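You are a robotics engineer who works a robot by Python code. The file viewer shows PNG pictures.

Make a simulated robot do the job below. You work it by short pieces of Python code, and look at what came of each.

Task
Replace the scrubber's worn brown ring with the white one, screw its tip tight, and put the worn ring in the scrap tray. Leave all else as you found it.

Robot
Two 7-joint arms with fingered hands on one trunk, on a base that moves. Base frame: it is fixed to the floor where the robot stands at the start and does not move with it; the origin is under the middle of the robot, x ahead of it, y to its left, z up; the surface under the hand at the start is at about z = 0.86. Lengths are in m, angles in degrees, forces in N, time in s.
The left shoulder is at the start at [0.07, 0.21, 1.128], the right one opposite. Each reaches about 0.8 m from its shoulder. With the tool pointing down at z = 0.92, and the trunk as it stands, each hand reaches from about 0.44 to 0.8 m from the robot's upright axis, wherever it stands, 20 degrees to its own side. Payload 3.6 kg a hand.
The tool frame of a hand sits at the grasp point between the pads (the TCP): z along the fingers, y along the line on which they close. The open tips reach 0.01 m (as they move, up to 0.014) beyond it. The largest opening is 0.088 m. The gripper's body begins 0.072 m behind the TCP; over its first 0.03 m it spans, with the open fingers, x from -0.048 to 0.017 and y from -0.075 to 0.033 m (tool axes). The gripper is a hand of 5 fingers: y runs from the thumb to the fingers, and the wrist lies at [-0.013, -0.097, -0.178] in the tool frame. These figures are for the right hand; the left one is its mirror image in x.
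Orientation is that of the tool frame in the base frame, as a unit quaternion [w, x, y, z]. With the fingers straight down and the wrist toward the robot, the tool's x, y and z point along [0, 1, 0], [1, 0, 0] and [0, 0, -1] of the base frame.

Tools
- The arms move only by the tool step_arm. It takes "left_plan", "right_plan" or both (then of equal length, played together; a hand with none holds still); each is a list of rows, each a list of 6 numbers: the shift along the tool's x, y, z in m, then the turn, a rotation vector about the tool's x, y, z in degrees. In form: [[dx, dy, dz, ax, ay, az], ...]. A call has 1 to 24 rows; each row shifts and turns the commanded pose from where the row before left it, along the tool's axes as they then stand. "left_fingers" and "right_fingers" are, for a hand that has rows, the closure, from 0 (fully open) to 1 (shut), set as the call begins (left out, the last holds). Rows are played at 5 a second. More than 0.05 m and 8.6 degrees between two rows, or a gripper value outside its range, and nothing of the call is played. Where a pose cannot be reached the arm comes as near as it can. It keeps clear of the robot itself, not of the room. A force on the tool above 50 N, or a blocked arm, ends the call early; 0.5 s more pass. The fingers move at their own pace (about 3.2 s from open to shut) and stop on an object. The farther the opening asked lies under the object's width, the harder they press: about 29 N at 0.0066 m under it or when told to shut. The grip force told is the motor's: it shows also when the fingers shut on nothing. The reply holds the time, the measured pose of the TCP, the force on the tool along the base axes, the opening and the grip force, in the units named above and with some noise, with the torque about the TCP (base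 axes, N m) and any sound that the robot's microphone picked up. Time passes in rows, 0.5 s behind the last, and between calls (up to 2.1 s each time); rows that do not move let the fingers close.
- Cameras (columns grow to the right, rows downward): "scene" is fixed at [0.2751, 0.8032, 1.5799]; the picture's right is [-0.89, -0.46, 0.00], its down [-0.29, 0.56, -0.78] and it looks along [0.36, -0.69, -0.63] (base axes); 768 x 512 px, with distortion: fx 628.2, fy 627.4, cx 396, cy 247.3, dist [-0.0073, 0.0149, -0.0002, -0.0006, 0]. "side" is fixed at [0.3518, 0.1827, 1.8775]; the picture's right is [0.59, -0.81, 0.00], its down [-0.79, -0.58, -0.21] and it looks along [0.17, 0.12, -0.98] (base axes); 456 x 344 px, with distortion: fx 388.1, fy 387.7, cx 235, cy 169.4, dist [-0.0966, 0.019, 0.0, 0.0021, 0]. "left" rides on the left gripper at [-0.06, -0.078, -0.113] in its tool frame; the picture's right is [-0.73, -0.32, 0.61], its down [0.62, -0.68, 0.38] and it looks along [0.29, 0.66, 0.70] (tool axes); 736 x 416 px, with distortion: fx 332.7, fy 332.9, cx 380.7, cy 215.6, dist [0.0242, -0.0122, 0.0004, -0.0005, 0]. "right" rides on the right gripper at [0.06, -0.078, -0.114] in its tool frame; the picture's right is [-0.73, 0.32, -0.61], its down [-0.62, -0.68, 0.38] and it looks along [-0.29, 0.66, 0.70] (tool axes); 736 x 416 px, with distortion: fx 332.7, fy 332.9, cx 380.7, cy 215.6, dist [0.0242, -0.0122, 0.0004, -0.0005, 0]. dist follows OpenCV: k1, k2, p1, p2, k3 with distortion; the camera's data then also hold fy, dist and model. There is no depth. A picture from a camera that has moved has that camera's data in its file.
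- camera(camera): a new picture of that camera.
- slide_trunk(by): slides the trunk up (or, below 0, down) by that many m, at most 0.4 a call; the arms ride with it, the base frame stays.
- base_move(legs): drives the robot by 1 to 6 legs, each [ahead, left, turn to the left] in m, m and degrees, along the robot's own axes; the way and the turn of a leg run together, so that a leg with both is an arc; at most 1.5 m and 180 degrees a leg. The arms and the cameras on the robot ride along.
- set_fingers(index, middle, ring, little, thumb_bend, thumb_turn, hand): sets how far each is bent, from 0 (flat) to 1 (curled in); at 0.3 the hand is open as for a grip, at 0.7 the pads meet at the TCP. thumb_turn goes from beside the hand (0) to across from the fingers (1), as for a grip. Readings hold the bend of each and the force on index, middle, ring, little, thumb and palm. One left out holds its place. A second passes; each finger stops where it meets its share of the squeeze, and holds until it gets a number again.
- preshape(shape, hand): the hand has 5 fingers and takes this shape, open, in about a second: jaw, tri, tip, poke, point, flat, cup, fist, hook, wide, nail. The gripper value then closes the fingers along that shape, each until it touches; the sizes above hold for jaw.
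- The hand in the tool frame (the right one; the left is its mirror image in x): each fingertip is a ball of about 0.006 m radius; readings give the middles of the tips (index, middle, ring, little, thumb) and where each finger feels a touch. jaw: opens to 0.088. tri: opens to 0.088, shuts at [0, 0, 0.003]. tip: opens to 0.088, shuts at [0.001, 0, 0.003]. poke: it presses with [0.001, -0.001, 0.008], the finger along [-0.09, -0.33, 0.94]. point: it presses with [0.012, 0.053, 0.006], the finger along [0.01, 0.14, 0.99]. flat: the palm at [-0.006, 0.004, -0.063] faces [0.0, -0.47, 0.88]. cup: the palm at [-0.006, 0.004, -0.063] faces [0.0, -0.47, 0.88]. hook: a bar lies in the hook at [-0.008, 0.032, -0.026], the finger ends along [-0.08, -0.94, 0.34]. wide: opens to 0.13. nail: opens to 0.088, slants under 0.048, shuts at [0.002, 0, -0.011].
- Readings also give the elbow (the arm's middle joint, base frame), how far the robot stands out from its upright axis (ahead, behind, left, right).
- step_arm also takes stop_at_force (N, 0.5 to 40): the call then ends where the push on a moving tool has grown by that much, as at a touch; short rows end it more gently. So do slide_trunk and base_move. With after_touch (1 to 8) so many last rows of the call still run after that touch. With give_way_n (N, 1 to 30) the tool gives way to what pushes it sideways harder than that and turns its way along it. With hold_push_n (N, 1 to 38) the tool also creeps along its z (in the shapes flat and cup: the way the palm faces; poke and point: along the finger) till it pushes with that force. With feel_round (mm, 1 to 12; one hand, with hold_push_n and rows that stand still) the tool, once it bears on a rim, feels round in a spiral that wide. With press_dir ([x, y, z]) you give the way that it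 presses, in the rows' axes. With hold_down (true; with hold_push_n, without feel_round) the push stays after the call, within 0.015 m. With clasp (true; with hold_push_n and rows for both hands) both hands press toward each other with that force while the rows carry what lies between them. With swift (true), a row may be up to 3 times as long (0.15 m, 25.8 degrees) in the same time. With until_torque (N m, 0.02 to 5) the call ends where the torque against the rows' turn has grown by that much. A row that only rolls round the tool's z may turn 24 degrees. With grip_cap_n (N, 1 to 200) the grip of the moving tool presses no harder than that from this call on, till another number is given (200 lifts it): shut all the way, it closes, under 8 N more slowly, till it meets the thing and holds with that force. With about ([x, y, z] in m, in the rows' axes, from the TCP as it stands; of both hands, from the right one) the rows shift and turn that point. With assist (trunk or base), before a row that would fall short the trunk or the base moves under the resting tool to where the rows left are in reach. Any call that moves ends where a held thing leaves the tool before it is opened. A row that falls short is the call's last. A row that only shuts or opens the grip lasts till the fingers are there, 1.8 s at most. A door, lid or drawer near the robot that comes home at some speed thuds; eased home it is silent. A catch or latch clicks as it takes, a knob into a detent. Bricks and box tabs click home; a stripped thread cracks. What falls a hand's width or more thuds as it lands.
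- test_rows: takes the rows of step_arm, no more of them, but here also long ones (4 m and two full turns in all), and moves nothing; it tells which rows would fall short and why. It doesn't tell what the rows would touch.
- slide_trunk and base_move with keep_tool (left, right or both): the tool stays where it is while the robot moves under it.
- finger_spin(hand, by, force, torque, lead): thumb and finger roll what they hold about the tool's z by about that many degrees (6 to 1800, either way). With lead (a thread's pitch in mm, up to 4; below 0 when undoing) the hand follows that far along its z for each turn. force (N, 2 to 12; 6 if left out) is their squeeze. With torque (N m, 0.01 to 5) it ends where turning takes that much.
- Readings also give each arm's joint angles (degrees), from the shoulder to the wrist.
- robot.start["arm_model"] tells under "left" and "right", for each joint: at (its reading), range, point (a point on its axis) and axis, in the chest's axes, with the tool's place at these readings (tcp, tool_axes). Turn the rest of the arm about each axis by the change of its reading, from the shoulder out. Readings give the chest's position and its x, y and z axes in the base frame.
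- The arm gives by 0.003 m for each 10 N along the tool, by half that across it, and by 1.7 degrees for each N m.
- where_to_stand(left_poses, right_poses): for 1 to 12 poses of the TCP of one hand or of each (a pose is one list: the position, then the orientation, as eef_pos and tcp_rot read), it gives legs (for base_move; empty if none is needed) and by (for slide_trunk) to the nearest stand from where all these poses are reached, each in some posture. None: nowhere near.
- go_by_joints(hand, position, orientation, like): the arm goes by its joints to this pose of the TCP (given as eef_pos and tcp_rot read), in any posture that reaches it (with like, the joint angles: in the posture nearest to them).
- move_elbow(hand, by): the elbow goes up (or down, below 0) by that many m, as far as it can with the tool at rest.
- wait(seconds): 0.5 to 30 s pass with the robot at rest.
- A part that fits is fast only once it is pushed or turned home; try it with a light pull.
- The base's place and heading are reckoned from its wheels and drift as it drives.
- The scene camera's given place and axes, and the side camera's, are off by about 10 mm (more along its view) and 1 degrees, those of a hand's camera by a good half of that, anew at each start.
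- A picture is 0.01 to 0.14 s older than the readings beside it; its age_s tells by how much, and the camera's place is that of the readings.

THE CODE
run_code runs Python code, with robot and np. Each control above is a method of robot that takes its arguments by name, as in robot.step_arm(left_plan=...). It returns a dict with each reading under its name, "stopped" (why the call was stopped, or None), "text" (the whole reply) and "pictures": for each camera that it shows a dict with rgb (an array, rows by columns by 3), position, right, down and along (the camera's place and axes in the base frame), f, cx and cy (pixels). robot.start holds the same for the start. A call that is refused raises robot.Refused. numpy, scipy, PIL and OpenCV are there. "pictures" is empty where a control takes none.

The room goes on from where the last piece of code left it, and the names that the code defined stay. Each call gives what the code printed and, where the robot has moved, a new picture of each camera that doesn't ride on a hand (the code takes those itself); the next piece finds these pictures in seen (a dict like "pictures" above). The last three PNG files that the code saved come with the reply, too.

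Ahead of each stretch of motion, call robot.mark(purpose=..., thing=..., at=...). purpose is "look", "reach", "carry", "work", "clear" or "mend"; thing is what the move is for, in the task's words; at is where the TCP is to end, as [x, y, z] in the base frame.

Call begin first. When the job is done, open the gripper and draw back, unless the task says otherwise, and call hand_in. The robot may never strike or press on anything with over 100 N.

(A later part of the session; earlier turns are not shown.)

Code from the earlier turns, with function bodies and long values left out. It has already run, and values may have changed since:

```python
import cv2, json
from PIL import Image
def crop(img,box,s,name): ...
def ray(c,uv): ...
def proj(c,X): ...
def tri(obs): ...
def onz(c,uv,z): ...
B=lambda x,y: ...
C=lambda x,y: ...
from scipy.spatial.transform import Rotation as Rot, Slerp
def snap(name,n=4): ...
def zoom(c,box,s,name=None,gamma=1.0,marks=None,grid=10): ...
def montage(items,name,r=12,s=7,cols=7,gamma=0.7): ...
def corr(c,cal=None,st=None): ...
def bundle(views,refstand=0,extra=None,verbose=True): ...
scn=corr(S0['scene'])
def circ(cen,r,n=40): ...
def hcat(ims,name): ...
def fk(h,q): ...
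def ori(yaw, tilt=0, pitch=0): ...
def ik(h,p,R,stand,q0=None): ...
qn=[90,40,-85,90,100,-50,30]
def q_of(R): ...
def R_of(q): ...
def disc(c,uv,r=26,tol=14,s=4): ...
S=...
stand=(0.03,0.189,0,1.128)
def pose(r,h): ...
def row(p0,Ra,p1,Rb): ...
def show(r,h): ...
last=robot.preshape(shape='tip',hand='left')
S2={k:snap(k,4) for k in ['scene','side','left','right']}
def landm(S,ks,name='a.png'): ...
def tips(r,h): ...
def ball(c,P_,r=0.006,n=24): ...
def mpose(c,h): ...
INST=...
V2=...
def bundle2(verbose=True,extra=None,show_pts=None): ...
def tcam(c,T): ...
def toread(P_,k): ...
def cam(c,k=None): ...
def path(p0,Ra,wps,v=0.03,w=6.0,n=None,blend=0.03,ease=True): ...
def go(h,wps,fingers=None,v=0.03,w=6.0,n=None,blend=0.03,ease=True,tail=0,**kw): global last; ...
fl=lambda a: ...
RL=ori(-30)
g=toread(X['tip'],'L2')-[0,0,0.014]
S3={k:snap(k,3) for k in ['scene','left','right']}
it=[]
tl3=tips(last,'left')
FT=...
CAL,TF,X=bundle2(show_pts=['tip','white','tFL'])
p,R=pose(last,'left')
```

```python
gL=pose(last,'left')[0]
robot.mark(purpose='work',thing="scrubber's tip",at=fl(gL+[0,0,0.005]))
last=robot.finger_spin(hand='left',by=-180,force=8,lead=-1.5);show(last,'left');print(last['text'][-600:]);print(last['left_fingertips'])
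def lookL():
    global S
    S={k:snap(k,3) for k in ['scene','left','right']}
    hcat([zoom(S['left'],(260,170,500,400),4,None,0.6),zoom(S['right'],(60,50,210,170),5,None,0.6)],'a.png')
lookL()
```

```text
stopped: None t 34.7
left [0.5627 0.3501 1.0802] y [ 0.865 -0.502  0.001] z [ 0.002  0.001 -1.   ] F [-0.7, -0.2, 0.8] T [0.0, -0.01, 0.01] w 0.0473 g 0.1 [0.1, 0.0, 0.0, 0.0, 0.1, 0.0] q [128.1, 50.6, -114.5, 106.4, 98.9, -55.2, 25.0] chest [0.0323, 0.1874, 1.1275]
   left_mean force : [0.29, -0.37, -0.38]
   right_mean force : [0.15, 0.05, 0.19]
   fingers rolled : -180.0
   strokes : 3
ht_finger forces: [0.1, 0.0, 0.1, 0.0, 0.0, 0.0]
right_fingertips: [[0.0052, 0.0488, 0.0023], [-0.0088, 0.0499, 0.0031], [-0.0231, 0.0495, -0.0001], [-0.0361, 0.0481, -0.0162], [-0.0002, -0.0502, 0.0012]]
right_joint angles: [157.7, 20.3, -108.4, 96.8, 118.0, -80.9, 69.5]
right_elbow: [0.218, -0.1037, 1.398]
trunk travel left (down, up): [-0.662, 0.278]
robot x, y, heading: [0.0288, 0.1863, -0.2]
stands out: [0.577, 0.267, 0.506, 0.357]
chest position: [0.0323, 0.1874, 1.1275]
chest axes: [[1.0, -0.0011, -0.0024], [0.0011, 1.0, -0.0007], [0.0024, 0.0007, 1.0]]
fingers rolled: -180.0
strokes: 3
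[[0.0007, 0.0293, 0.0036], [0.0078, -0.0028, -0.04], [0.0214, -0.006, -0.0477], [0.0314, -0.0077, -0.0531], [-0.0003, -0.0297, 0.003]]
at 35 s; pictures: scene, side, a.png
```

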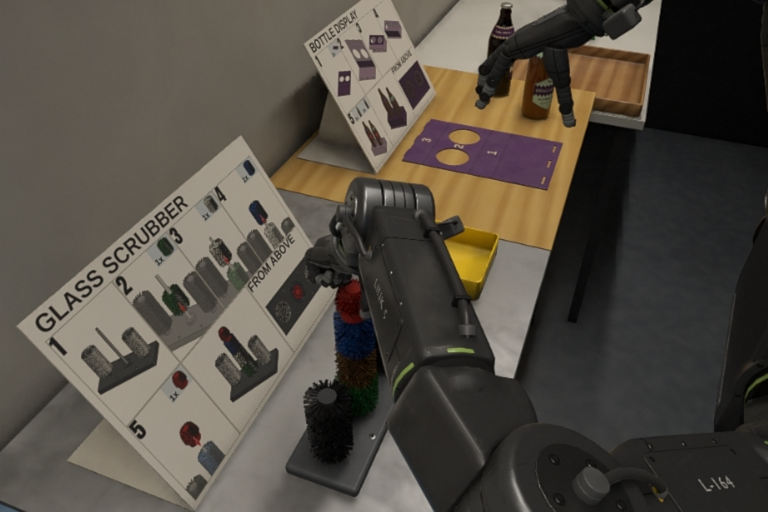

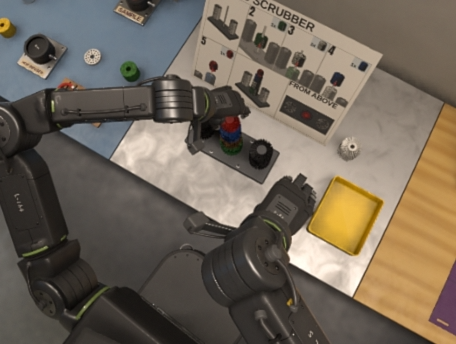

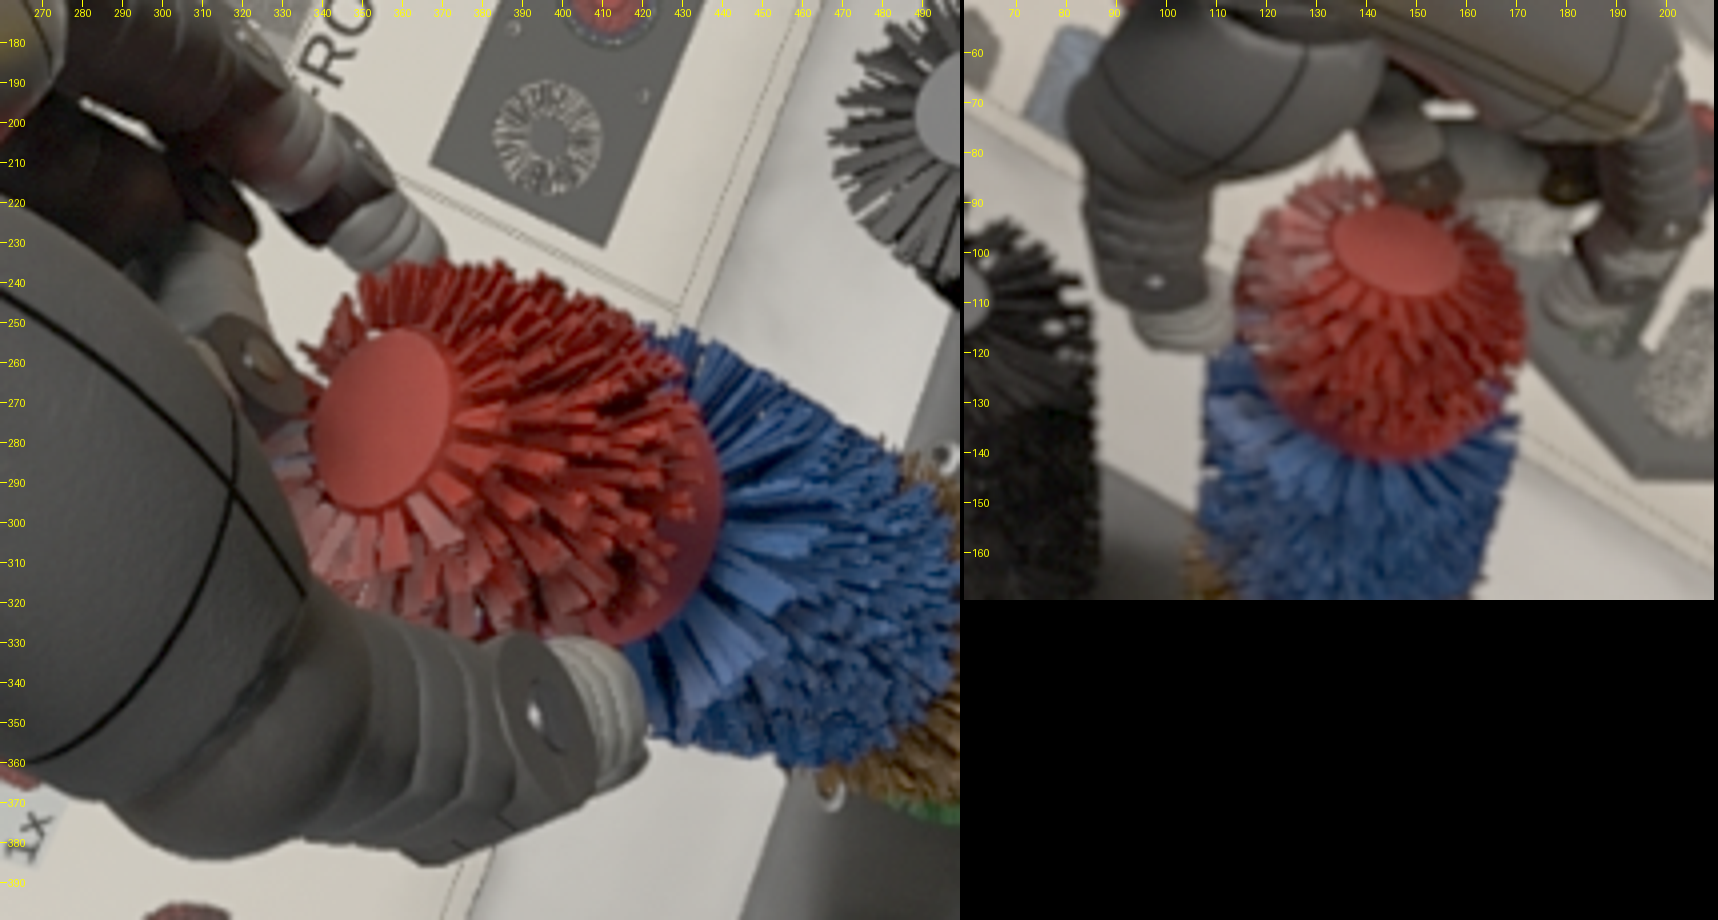

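```python
S4=S; r4=last
def polar(c,cen,rs,zs,n=720):
    t=np.linspace(0,2*np.pi,n,endpoint=False);out=[]
    for r_,z_ in zip(rs,zs):
        uv=proj(c,np.array(cen)+np.stack([r_*np.cos(t),r_*np.sin(t),z_+0*t],1)).astype(np.float32)
        out.append(cv2.remap(c['rgb'],uv[None,:,0],uv[None,:,1],cv2.INTER_CUBIC)[0])
    return np.array(out)
c2=cam(S2['left'],'L2');c3=cam(S3['left'],'L3');c4=cam(S4['left'],'L3')
t4,e=tri([(c4,(354.0,274.4)),(cam(S4['right'],'R1'),(145.9,99.6))]);print(t4,e,X['tip'])
rs=np.linspace(0.008,0.021,60);zs=-0.002+0*rs
ims=[polar(c2,X['tip'],rs,zs),polar(c3,X['tip'],rs,zs),polar(c4,t4,rs,zs)]
Image.fromarray((255*(np.vstack(ims)/255.)**0.6).astype(np.uint8)).resize((1440,540)).save('a.png')
hcat([zoom(s_['scene'],(330,272,375,330),12,None,0.6) for s_ in (S3,S4)],'b.png')
```

```text
[0.5619 0.3519 1.0911] [0.0, 0.0] [0.5598469  0.35069211 1.09351072]
at 35 s; pictures: a.png, b.png
```

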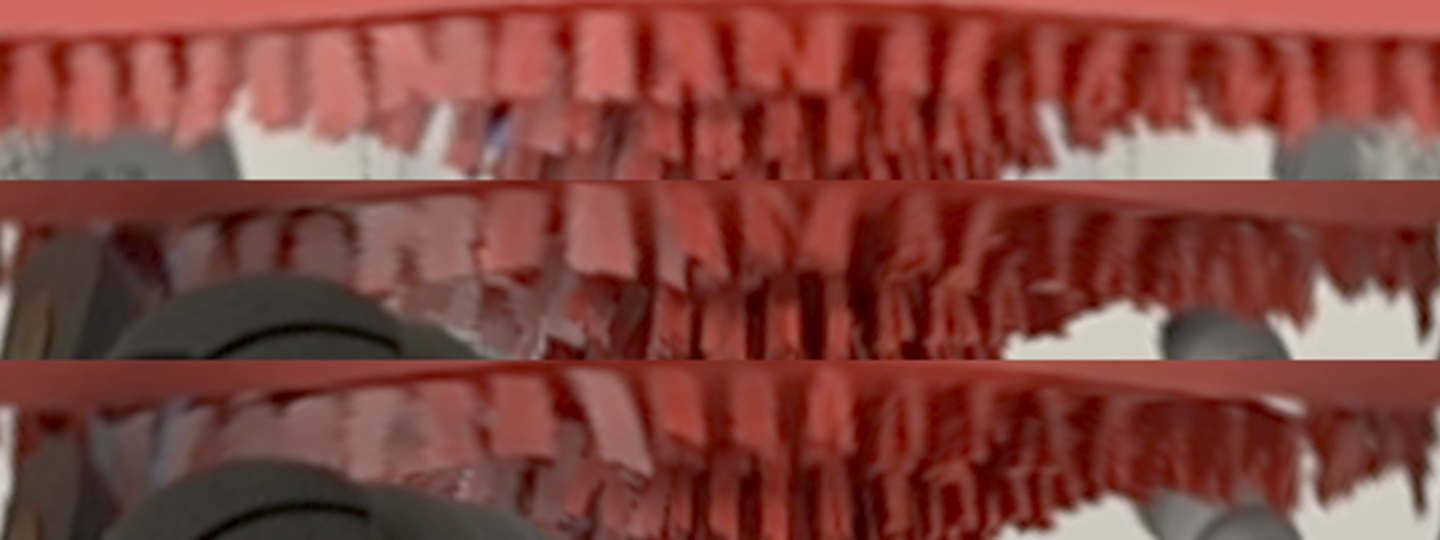

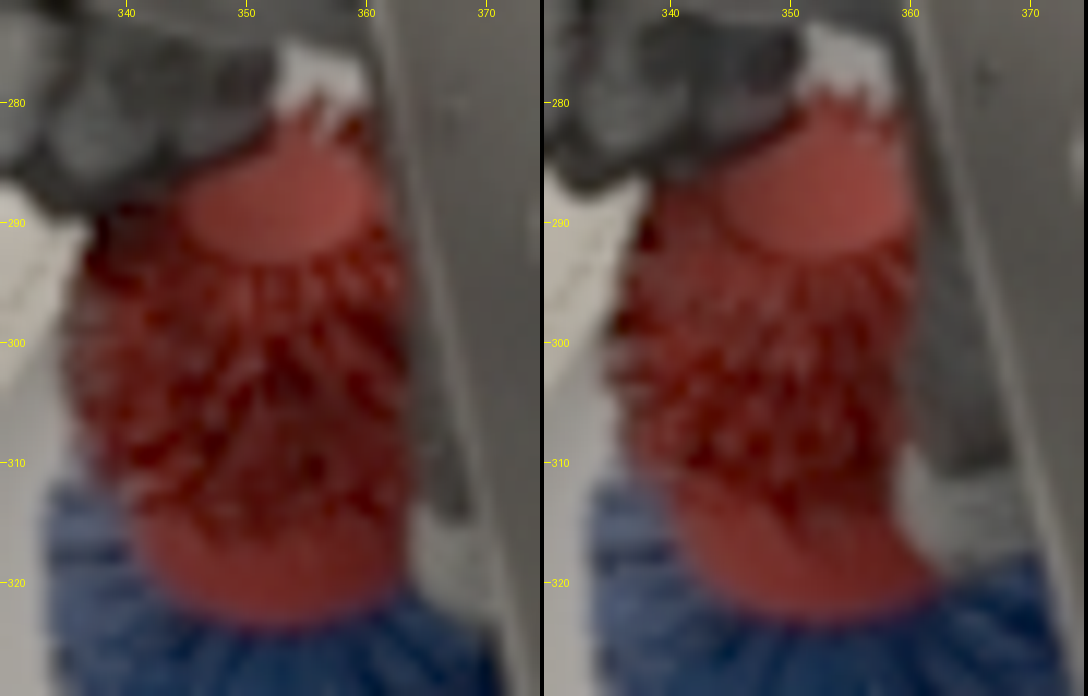

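```python
last=robot.finger_spin(hand='left',by=-900,force=8,lead=-1.5);show(last,'left');print(last['text'][-300:]);print(last['left_fingertips'])
lookL()
hcat([zoom(s_['scene'],(330,265,375,330),12,None,0.6) for s_ in (S3,S)],'b.png')
```

```text
stopped: None t 99.4
left [0.5615 0.3509 1.0841] y [ 0.652  0.758 -0.003] z [ 0.005 -0.008 -1.   ] F [0.2, 0.8, 0.1] T [-0.01, 0.01, -0.02] w 0.048 g 0.1 [0.0, 0.0, 0.1, 0.1, 0.0, 0.0] q [141.6, 23.0, -132.7, 101.6, 98.3, -80.3, 111.2] chest [0.0314, 0.1883, 1.1257]
   left_mean force : [-0.24, 0.03, -0.24]
   right_mean force : [0.09, -0.1, -0.02]
   fingers rolled : -620.0
   strokes : 7
4, 1.3966]
trunk travel left (down, up): [-0.662, 0.278]
robot x, y, heading: [0.0288, 0.1863, -0.2]
stands out: [0.57, 0.267, 0.384, 0.357]
chest position: [0.0314, 0.1883, 1.1257]
chest axes: [[1.0, -0.0011, -0.0024], [0.0011, 1.0, -0.0002], [0.0024, 0.0002, 1.0]]
fingers rolled: -620.0
strokes: 7
[[-0.0012, 0.0288, 0.0038], [0.0066, -0.0033, -0.0398], [0.0213, -0.0046, -0.0475], [0.0314, -0.0077, -0.0531], [-0.0001, -0.0306, 0.0029]]
at 99 s; pictures: scene, side, a.png, b.png
```

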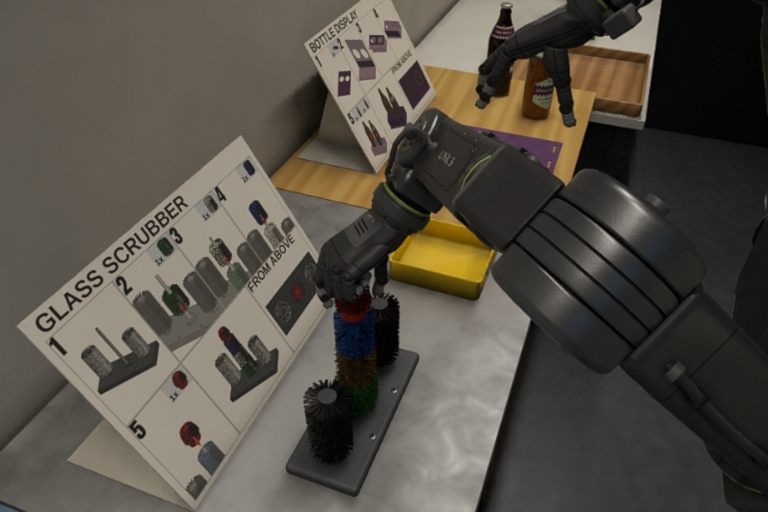

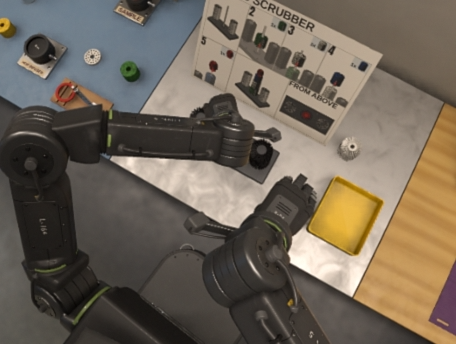

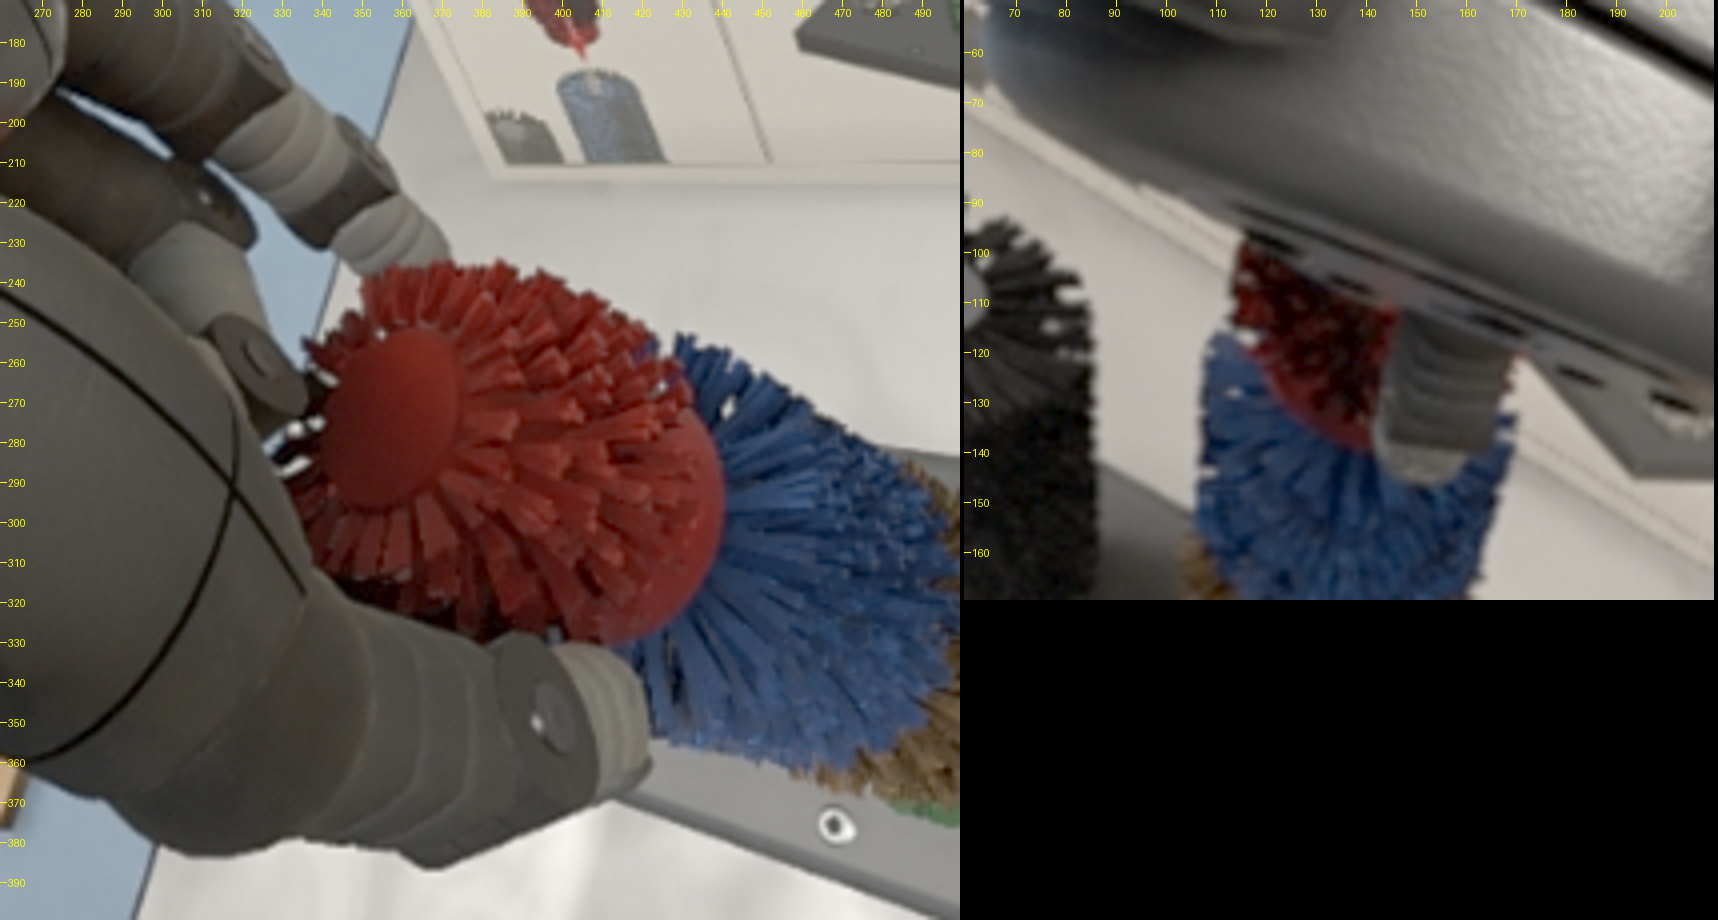

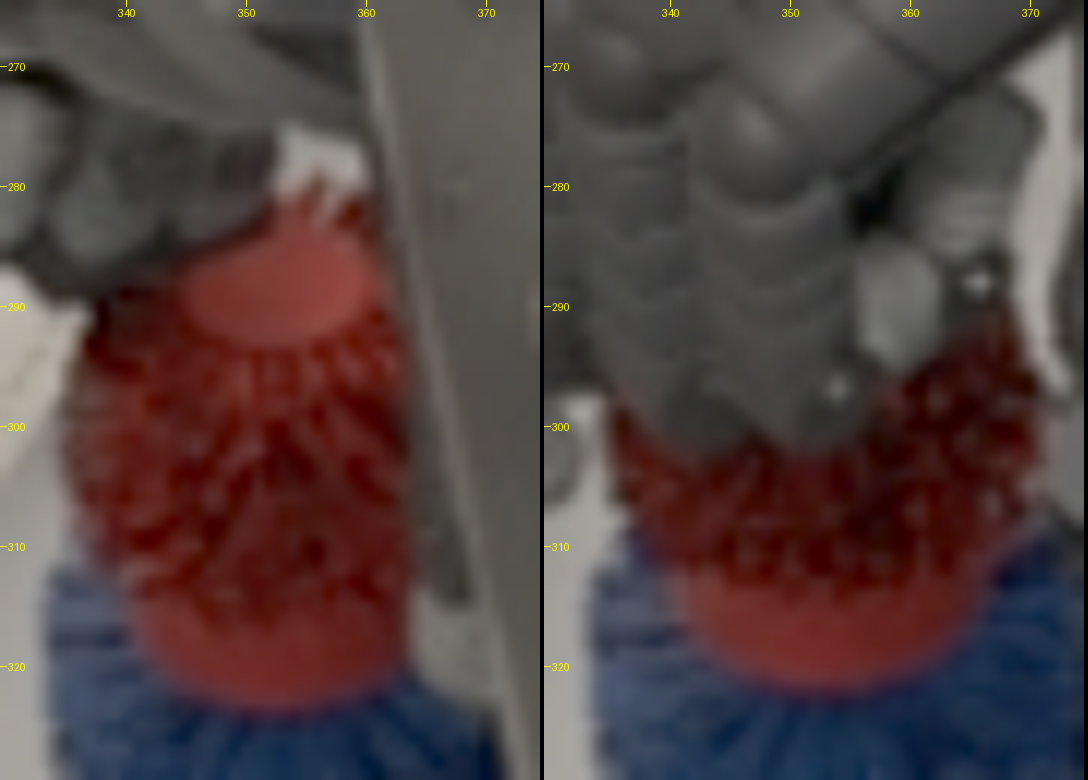

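```python
print(last['text'])
S5=S;r5=last
INST['L5']=('left',*pose(last,'left'),1);TF['L5']=TF['L3']
def landm2(c,k,name='a.png',r=26,s=5):
    it=[]
    for n in X:
        uv=proj(cam(c,k),X[n])[0]
        if 3<uv[0]<733 and 3<uv[1]<413: it.append((c,uv,n));print(n,uv.round(1))
    montage(it,name,r=r,s=s,cols=5)
landm2(S5['left'],'L5')
Image.fromarray(np.vstack([S5['left']['rgb'],S5['right']['rgb']])).save('b.png')
```

```text
clock: 99.4
left_eef_pos: [0.5615, 0.3509, 1.0841]
left_tcp_rot: [0.004, 0.348, 0.938, -0.003]
left_wrist_force: [0.2, 0.8, 0.1]
left_mean force: [-0.24, 0.03, -0.24]
left_ft_torque: [-0.01, 0.01, -0.02]
left_gripper_width: 0.048
left_grasp_force: 0.1
left_shape: tip
left_bend: [0.49, 0.93, 0.96, 0.96, 0.47, 1.0]
left_finger forces: [0.0, 0.0, 0.1, 0.1, 0.0, 0.0]
left_fingertips: [[-0.0012, 0.0288, 0.0038], [0.0066, -0.0033, -0.0398], [0.0213, -0.0046, -0.0475], [0.0314, -0.0077, -0.0531], [-0.0001, -0.0306, 0.0029]]
left_joint angles: [141.6, 23.0, -132.7, 101.6, 98.3, -80.3, 111.2]
left_elbow: [0.2931, 0.4962, 1.3417]
right_eef_pos: [0.4399, 0.1715, 1.2684]
right_tcp_rot: [-0.001, 0.707, 0.707, -0.003]
right_wrist_force: [-0.1, 0.2, 0.3]
right_mean force: [0.09, -0.1, -0.02]
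right_ft_torque: [0.0, 0.03, 0.05]
right_gripper_width: 0.0878
right_grasp_force: 0.1
right_shape: jaw
right_bend: [0.3, 0.3, 0.3, 0.3, 0.3, 0.97]
right_finger forces: [0.0, 0.0, 0.0, 0.0, 0.1, 0.0]
right_fingertips: [[0.0052, 0.0488, 0.0023], [-0.0088, 0.0499, 0.0031], [-0.0231, 0.0495, -0.0001], [-0.0361, 0.0481, -0.0162], [-0.0002, -0.0502, 0.0012]]
right_joint angles: [157.7, 20.2, -108.3, 96.7, 118.0, -81.0, 69.4]
right_elbow: [0.218, -0.104, 1.3966]
trunk travel left (down, up): [-0.662, 0.278]
robot x, y, heading: [0.0288, 0.1863, -0.2]
stands out: [0.57, 0.267, 0.384, 0.357]
chest position: [0.0314, 0.1883, 1.1257]
chest axes: [[1.0, -0.0011, -0.0024], [0.0011, 1.0, -0.0002], [0.0024, 0.0002, 1.0]]
fingers rolled: -620.0
strokes: 7
bL [362.3 298.6]
bR [628.4 359.5]
cBL [382.9 215. ]
s1 [467.2 377.5]
s2 [568.2 412.1]
tip [356.6 279. ]
at 99 s; pictures: a.png, b.png
```

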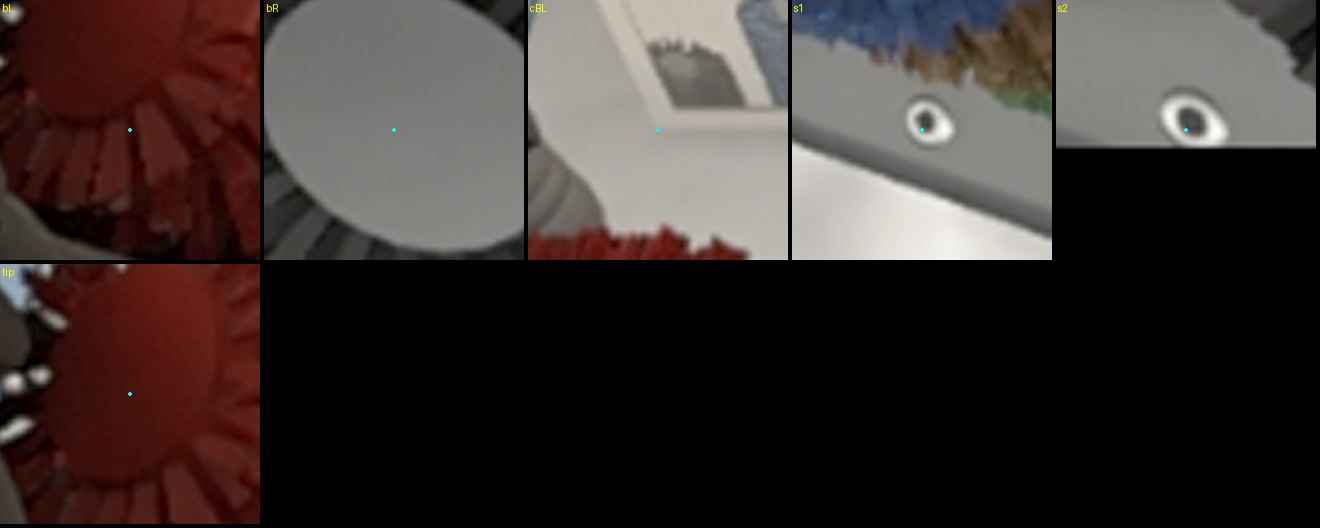

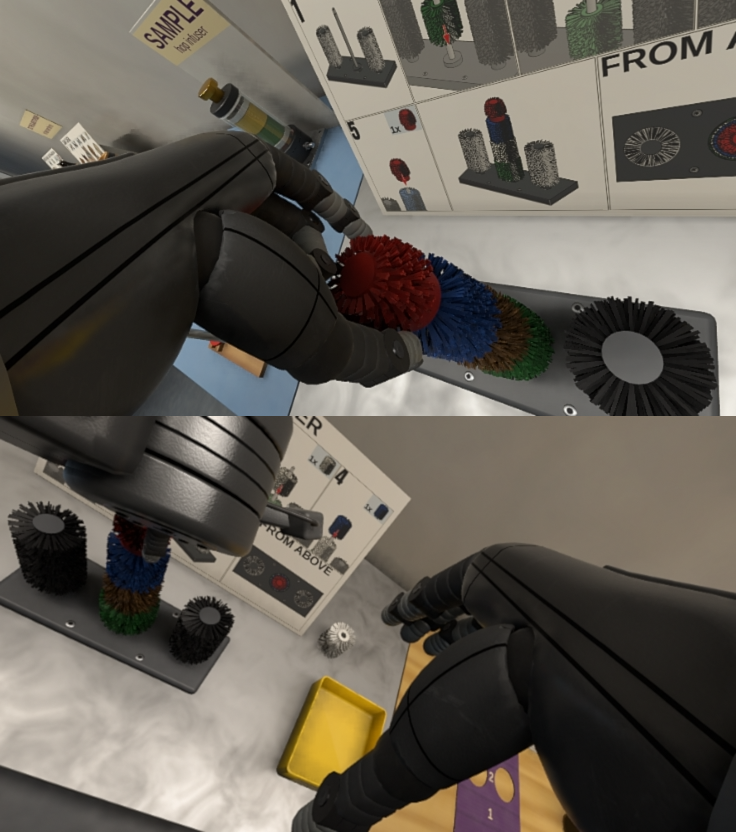

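```python
last=robot.step_arm(left_plan=[[0,0,0,0,0,a] for a in (10,18,20,20,18,9)]);show(last,'left')
last=robot.finger_spin(hand='left',by=-540,force=8,lead=-1.5);show(last,'left');print(last['left_fingertips'])
lookL()
hcat([zoom(s_['scene'],(330,265,375,330),12,None,0.6) for s_ in (S3,S)],'b.png')
```

```text
stopped: None t 101.2
left [0.5613 0.353  1.0818] y [ 0.702 -0.712  0.015] z [ 0.011 -0.011 -1.   ] F [0.9, -0.3, 0.2] T [-0.04, 0.0, -0.01] w 0.048 g 0.1 [0.0, 0.0, 0.0, 0.0, 0.1, 0.1] q [125.8, 51.9, -112.7, 101.8, 111.6, -54.2, 0.7] chest [0.0318, 0.1875, 1.1265]
   left joints allow a turn about the tool's z of : [60.0, -120.0]
stopped: None t 158.5
left [0.5626 0.3509 1.0854] y [0.971 0.239 0.005] z [ 0.011 -0.024 -1.   ] F [-0.7, 0.4, 0.0] T [0.01, 0.01, 0.02] w 0.0466 g 0.0 [0.0, 0.0, 0.0, 0.0, 0.0, 0.0] q [134.9, 40.7, -120.1, 110.3, 84.2, -71.4, 81.9] chest [0.0309, 0.1876, 1.1249]
   left_mean force : [-0.03, -0.15, 0.62]
   right_mean force : [0.02, 0.03, 0.21]
   fingers rolled : -540.0
   strokes : 7
[[0.0003, 0.0294, 0.0046], [0.0069, -0.0047, -0.0406], [0.0212, -0.0065, -0.0483], [0.0313, -0.007, -0.0529], [0.0005, -0.0299, 0.0029]]
at 158 s; pictures: scene, side, a.png, b.png
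```

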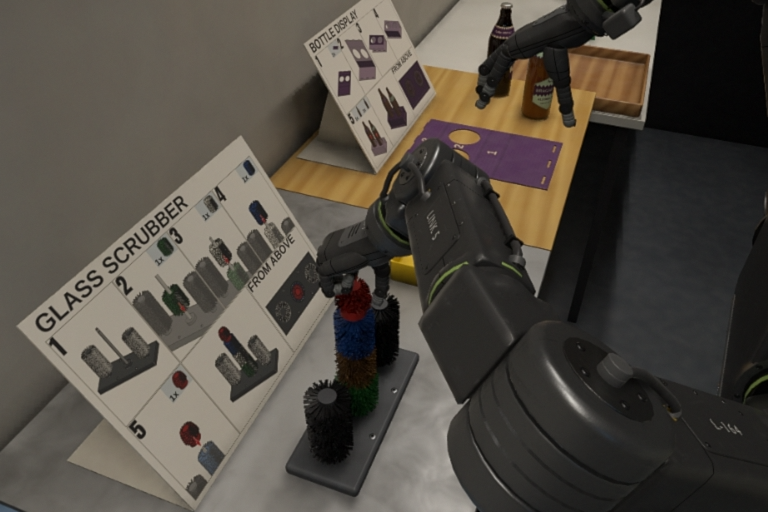

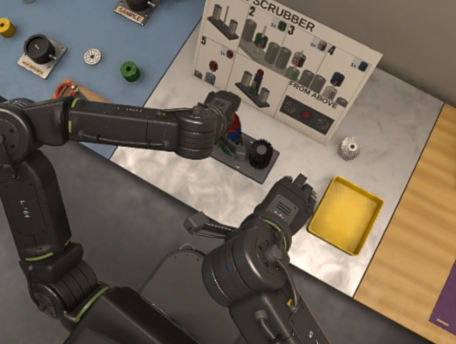

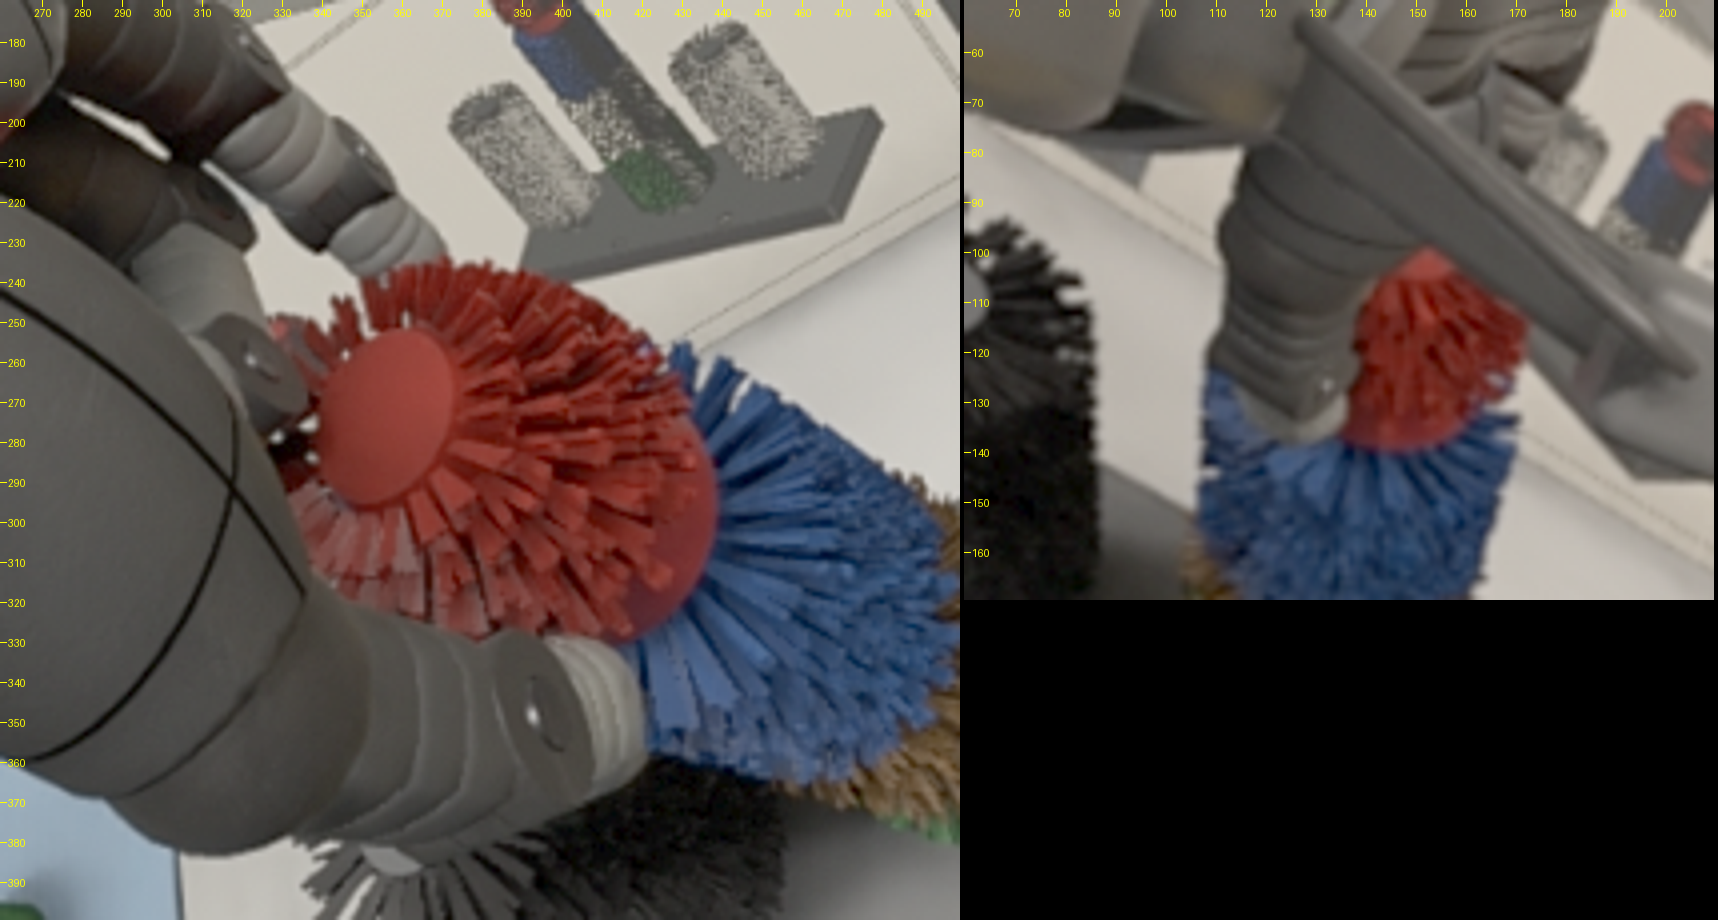

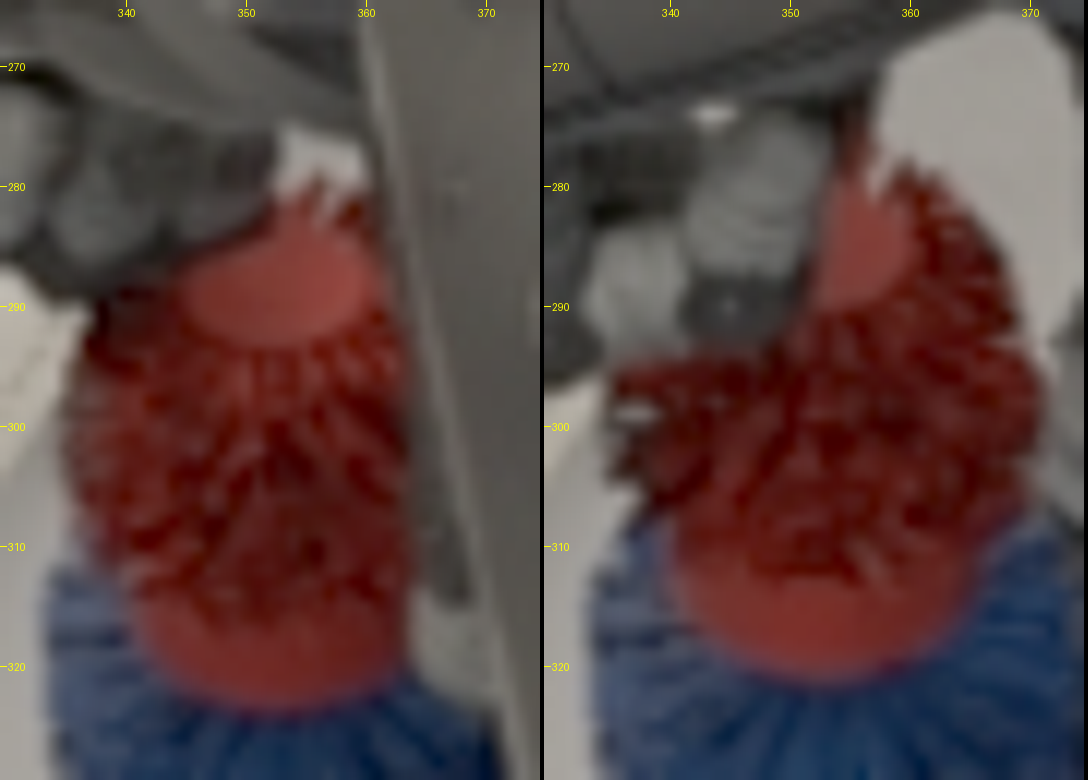

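```python
go('left',[([0.5622,0.3508,1.0845],ori(-45))],n=9,ease=False)
last=robot.finger_spin(hand='left',by=-540,force=8,lead=-1.25);show(last,'left');print(last['left_fingertips'])
lookL()
hcat([zoom(s_['scene'],(330,265,375,330),12,None,0.6) for s_ in (S3,S)],'b.png')
```

```text
stopped: None t 160.9
left [0.5617 0.3508 1.0843] y [ 0.706 -0.708  0.005] z [ 0.005 -0.002 -1.   ] F [-0.7, 0.4, -0.3] T [0.01, -0.01, -0.02] w 0.0465 g 0.0 [0.0, 0.1, 0.0, 0.0, 0.0, 0.1] q [122.1, 52.2, -107.5, 101.7, 108.6, -57.1, 2.7] chest [0.0329, 0.1886, 1.1263]
   left joints allow a turn about the tool's z of : [50.0, -110.0]
stopped: it has come off its thread and is still held t 176.3
left [0.5609 0.3507 1.0888] y [ 0.704  0.71  -0.001] z [ 0.001 -0.003 -1.   ] F [0.8, 0.4, -0.2] T [0.0, -0.03, 0.03] w 0.0339 g 7.9 [7.6, 0.0, 0.0, 0.0, 7.5, 0.0] q [144.2, 22.4, -134.7, 102.3, 99.4, -77.2, 107.2] chest [0.0315, 0.188, 1.1241]
   left_touch : [[0.0001, 0.0196, 0.0041], None, None, None, [0.0, -0.0208, 0.0031]]
   fingers rolled : -210.0
   strokes : 3
[[0.0001, 0.0236, 0.004], [0.0071, -0.001, -0.0499], [0.0213, -0.0043, -0.0551], [0.0312, -0.0034, -0.0601], [0.0, -0.0251, 0.0037]]
at 176 s; pictures: scene, side, a.png, b.png
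```

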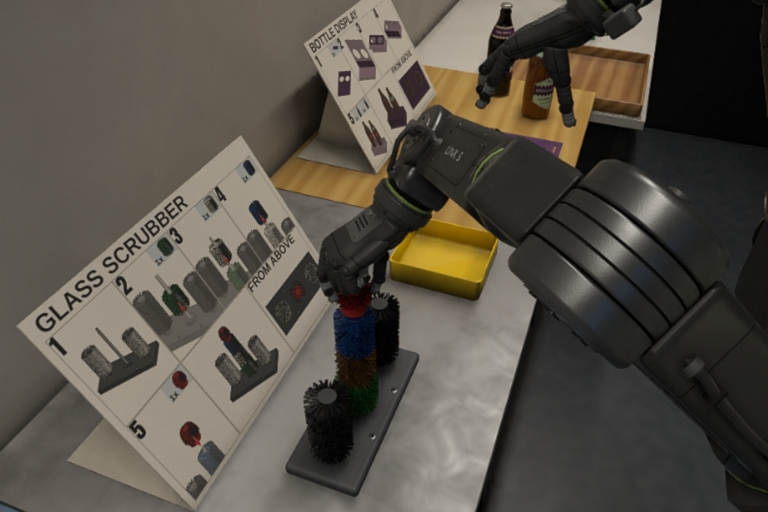

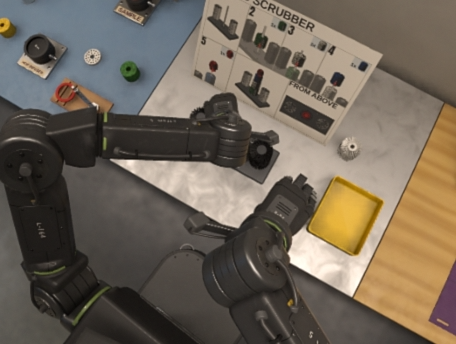

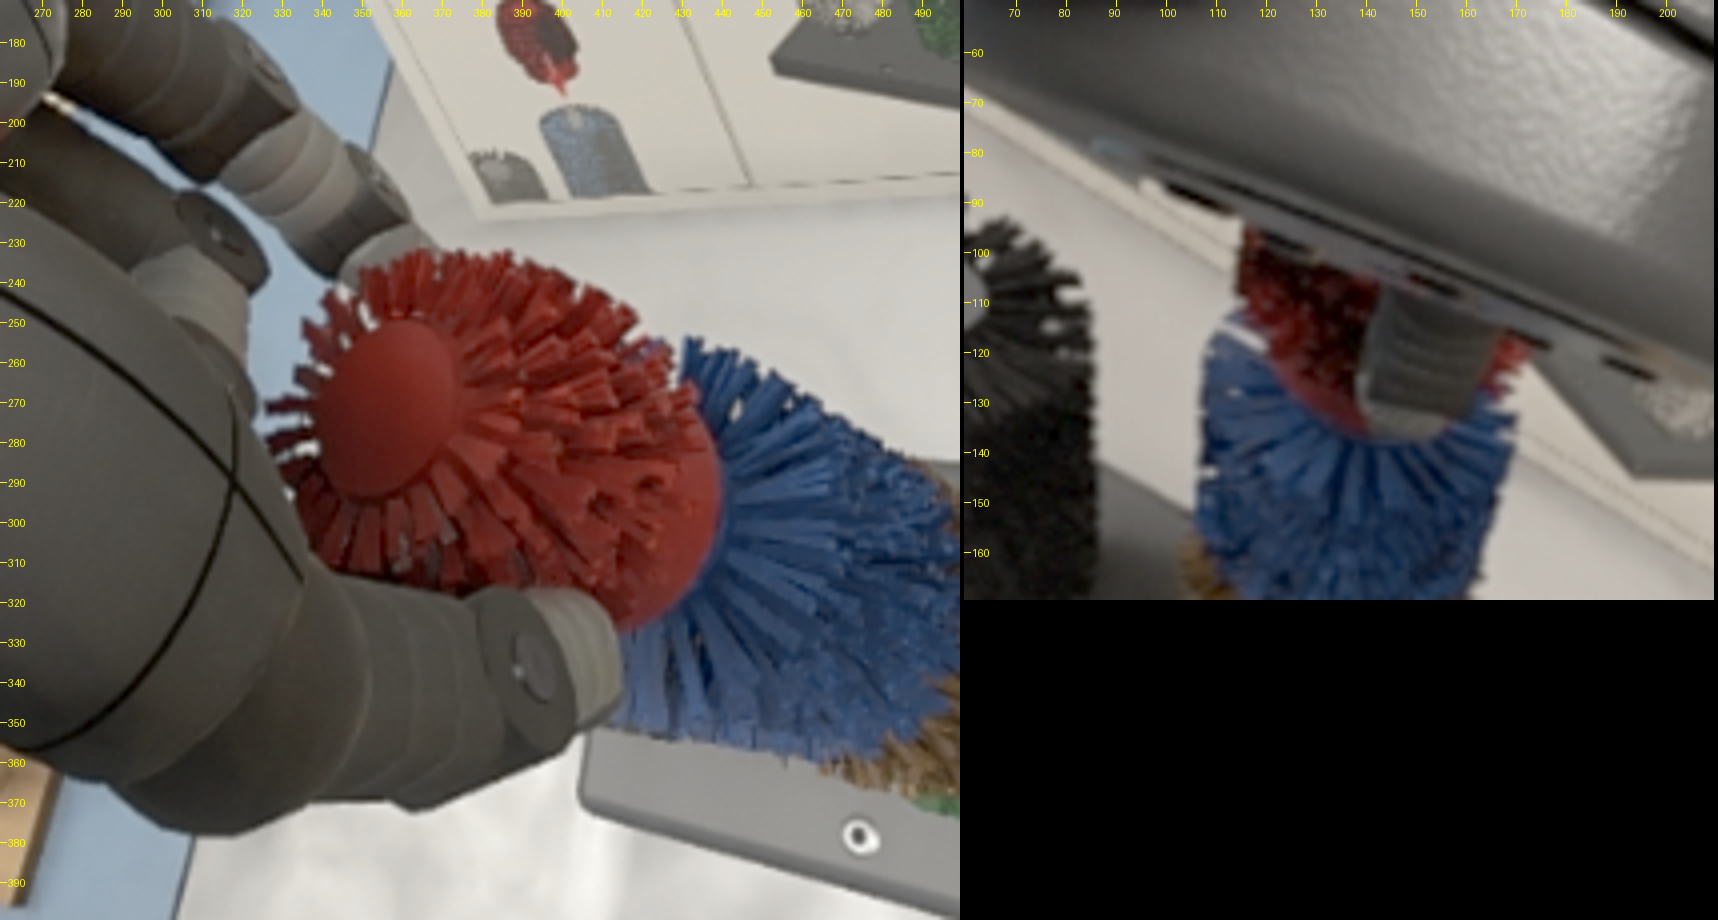

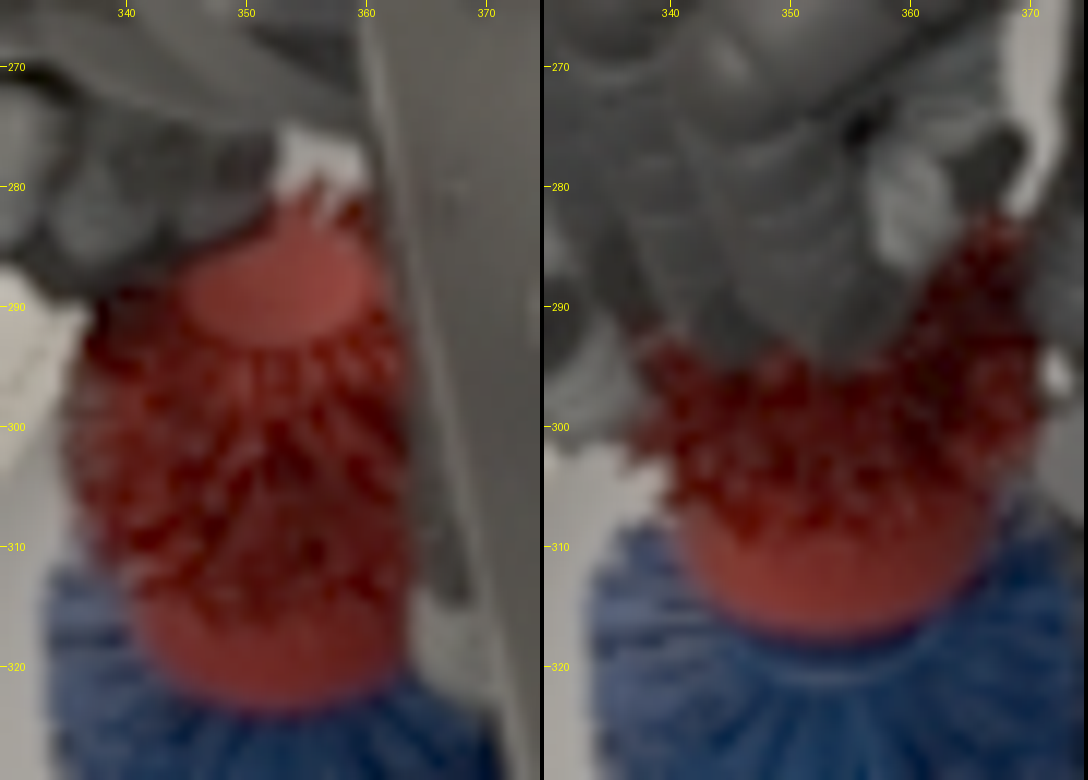

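```python
S6=S;r6=last;pOff,ROff=pose(last,'left')
def camat(c,r,h,p,R):
    p0,Ra=pose(r,h);Q=R@Ra.T;return tcam(corr(c),(Q,np.array(p)-Q@p0))
def segdist(a,b,c,d):
    t=np.linspace(0,1,30)[:,None];A=a+(b-a)*t;Bq=c+(d-c)*np.linspace(0,1,80)[:,None]
    return np.min(np.linalg.norm(A[:,None]-Bq[None],axis=2))
o=np.array([.03,.189,1.126]);sp=np.array([0.561,0.351,1.06])
for p_,yaw in [([0.44,0.52,1.03],-30),([0.44,0.50,1.03],-45),([0.46,0.52,1.04],-45),([0.47,0.54,1.0],-50),([0.58,0.53,1.11],0),([0.60,0.53,1.11],-30),([0.58,0.53,1.11],-50),([0.60,0.52,1.12],-60),([0.60,0.56,1.12],20)]:
    q,e,el=ik('left',p_,ori(yaw),stand,qn);_,_,pts=fk('left',q);wr=pts[5]+o
    c=camat(S6['left'],r6,'left',p_,ori(yaw))
    print(p_,yaw,q,e,'px',proj(c,[sp,sp+[0,0,0.06],sp-[0,0,0.06]]).round(0).tolist(),'clear',round(segdist(el,wr,scn['position'],sp),3),round(segdist(wr,np.array(p_),scn['position'],sp),3))
```

```text
[0.44, 0.52, 1.03] -30 [ 22. 107. -16. 125. 108. -50.  -2.] 0.0 px [[351.0, -35.0], [277.0, -137.0], [401.0, 34.0]] clear 0.115 0.115
[0.44, 0.5, 1.03] -45 [ 11. 104.  -5. 121. 117. -53. -20.] 0.0 px [[286.0, 41.0], [206.0, -36.0], [343.0, 94.0]] clear 0.105 0.105
[0.46, 0.52, 1.04] -45 [ 90.  88. -73. 115. 108. -70. -18.] 0.0 px [[323.0, 21.0], [250.0, -60.0], [374.0, 77.0]] clear 0.095 0.095
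[0.47, 0.54, 1.0] -50 [ 78.  88. -69. 110. 111. -66. -30.] 0.0 px [[279.0, -38.0], [187.0, -140.0], [341.0, 33.0]] clear 0.135 0.135
[0.58, 0.53, 1.11] 0 [ 127.   65. -109.   97.   88.  -71.   32.] 0.0 px [[847.0, 68.0], [896.0, -88.0], [805.0, 155.0]] clear 0.019 0.041
[0.6, 0.53, 1.11] -30 [ 119.   62. -102.   81.  108.  -69.  -11.] 0.0 px [[656.0, 13.0], [650.0, -116.0], [659.0, 92.0]] clear 0.064 0.096
[0.58, 0.53, 1.11] -50 [ 120.   62. -105.   77.  122.  -74.  -36.] 0.0 px [[502.0, 37.0], [463.0, -47.0], [528.0, 95.0]] clear 0.078 0.112
[0.6, 0.52, 1.12] -60 [ 120.   54. -108.   64.  131.  -79.  -50.] 0.0 px [[492.0, 60.0], [453.0, -14.0], [519.0, 112.0]] clear 0.074 0.131
[0.6, 0.56, 1.12] 20 [ 133.   59. -119.   91.   83.  -74.   49.] 0.0 px [[330.0, 214.0], [-116896.0, 9525.0], [975.0, 300.0]] clear 0.019 0.064
at 176 s; pictures: none, as the robot has not moved
```

```python
pW=np.array([0.45,0.505,1.045]);RW=ori(-55)
robot.mark(purpose='carry',thing="scrubber's tip",at=fl(pW))
go('left',[(pOff+[0,0,0.04],ROff),(pW,RW)],v=0.02,w=7.5,blend=0.018,n=20)
S7={k:snap(k,4) for k in ['scene','side','left','right']};r7=last
zoom(S7['left'],(0,0,736,416),2,'a.png',0.7,grid=50)
hcat([zoom(S7['right'],(90,80,190,180),7,None,0.6),zoom(S7['scene'],(320,280,390,370),8,None,0.6)],'b.png')
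```

```text
stopped: None t 180.9
left [0.4497 0.5062 1.0474] y [ 0.577 -0.816  0.007] z [ 0.006 -0.005 -1.   ] F [-0.5, 0.6, -0.3] T [-0.01, 0.02, 0.01] w 0.0276 g 29.3 [26.8, 0.0, 0.1, 0.0, 27.0, 0.0] q [137.6, 86.3, -120.7, 114.5, 116.1, -70.3, -27.1] chest [0.03, 0.1887, 1.1265]
   left_touch : [[0.0001, 0.0216, 0.0029], None, None, None, [-0.0003, -0.0187, 0.0037]]
   left joints allow a turn about the tool's z of : [40.0, -60.0]
at 181 s; pictures: scene, side, a.png, b.png
```

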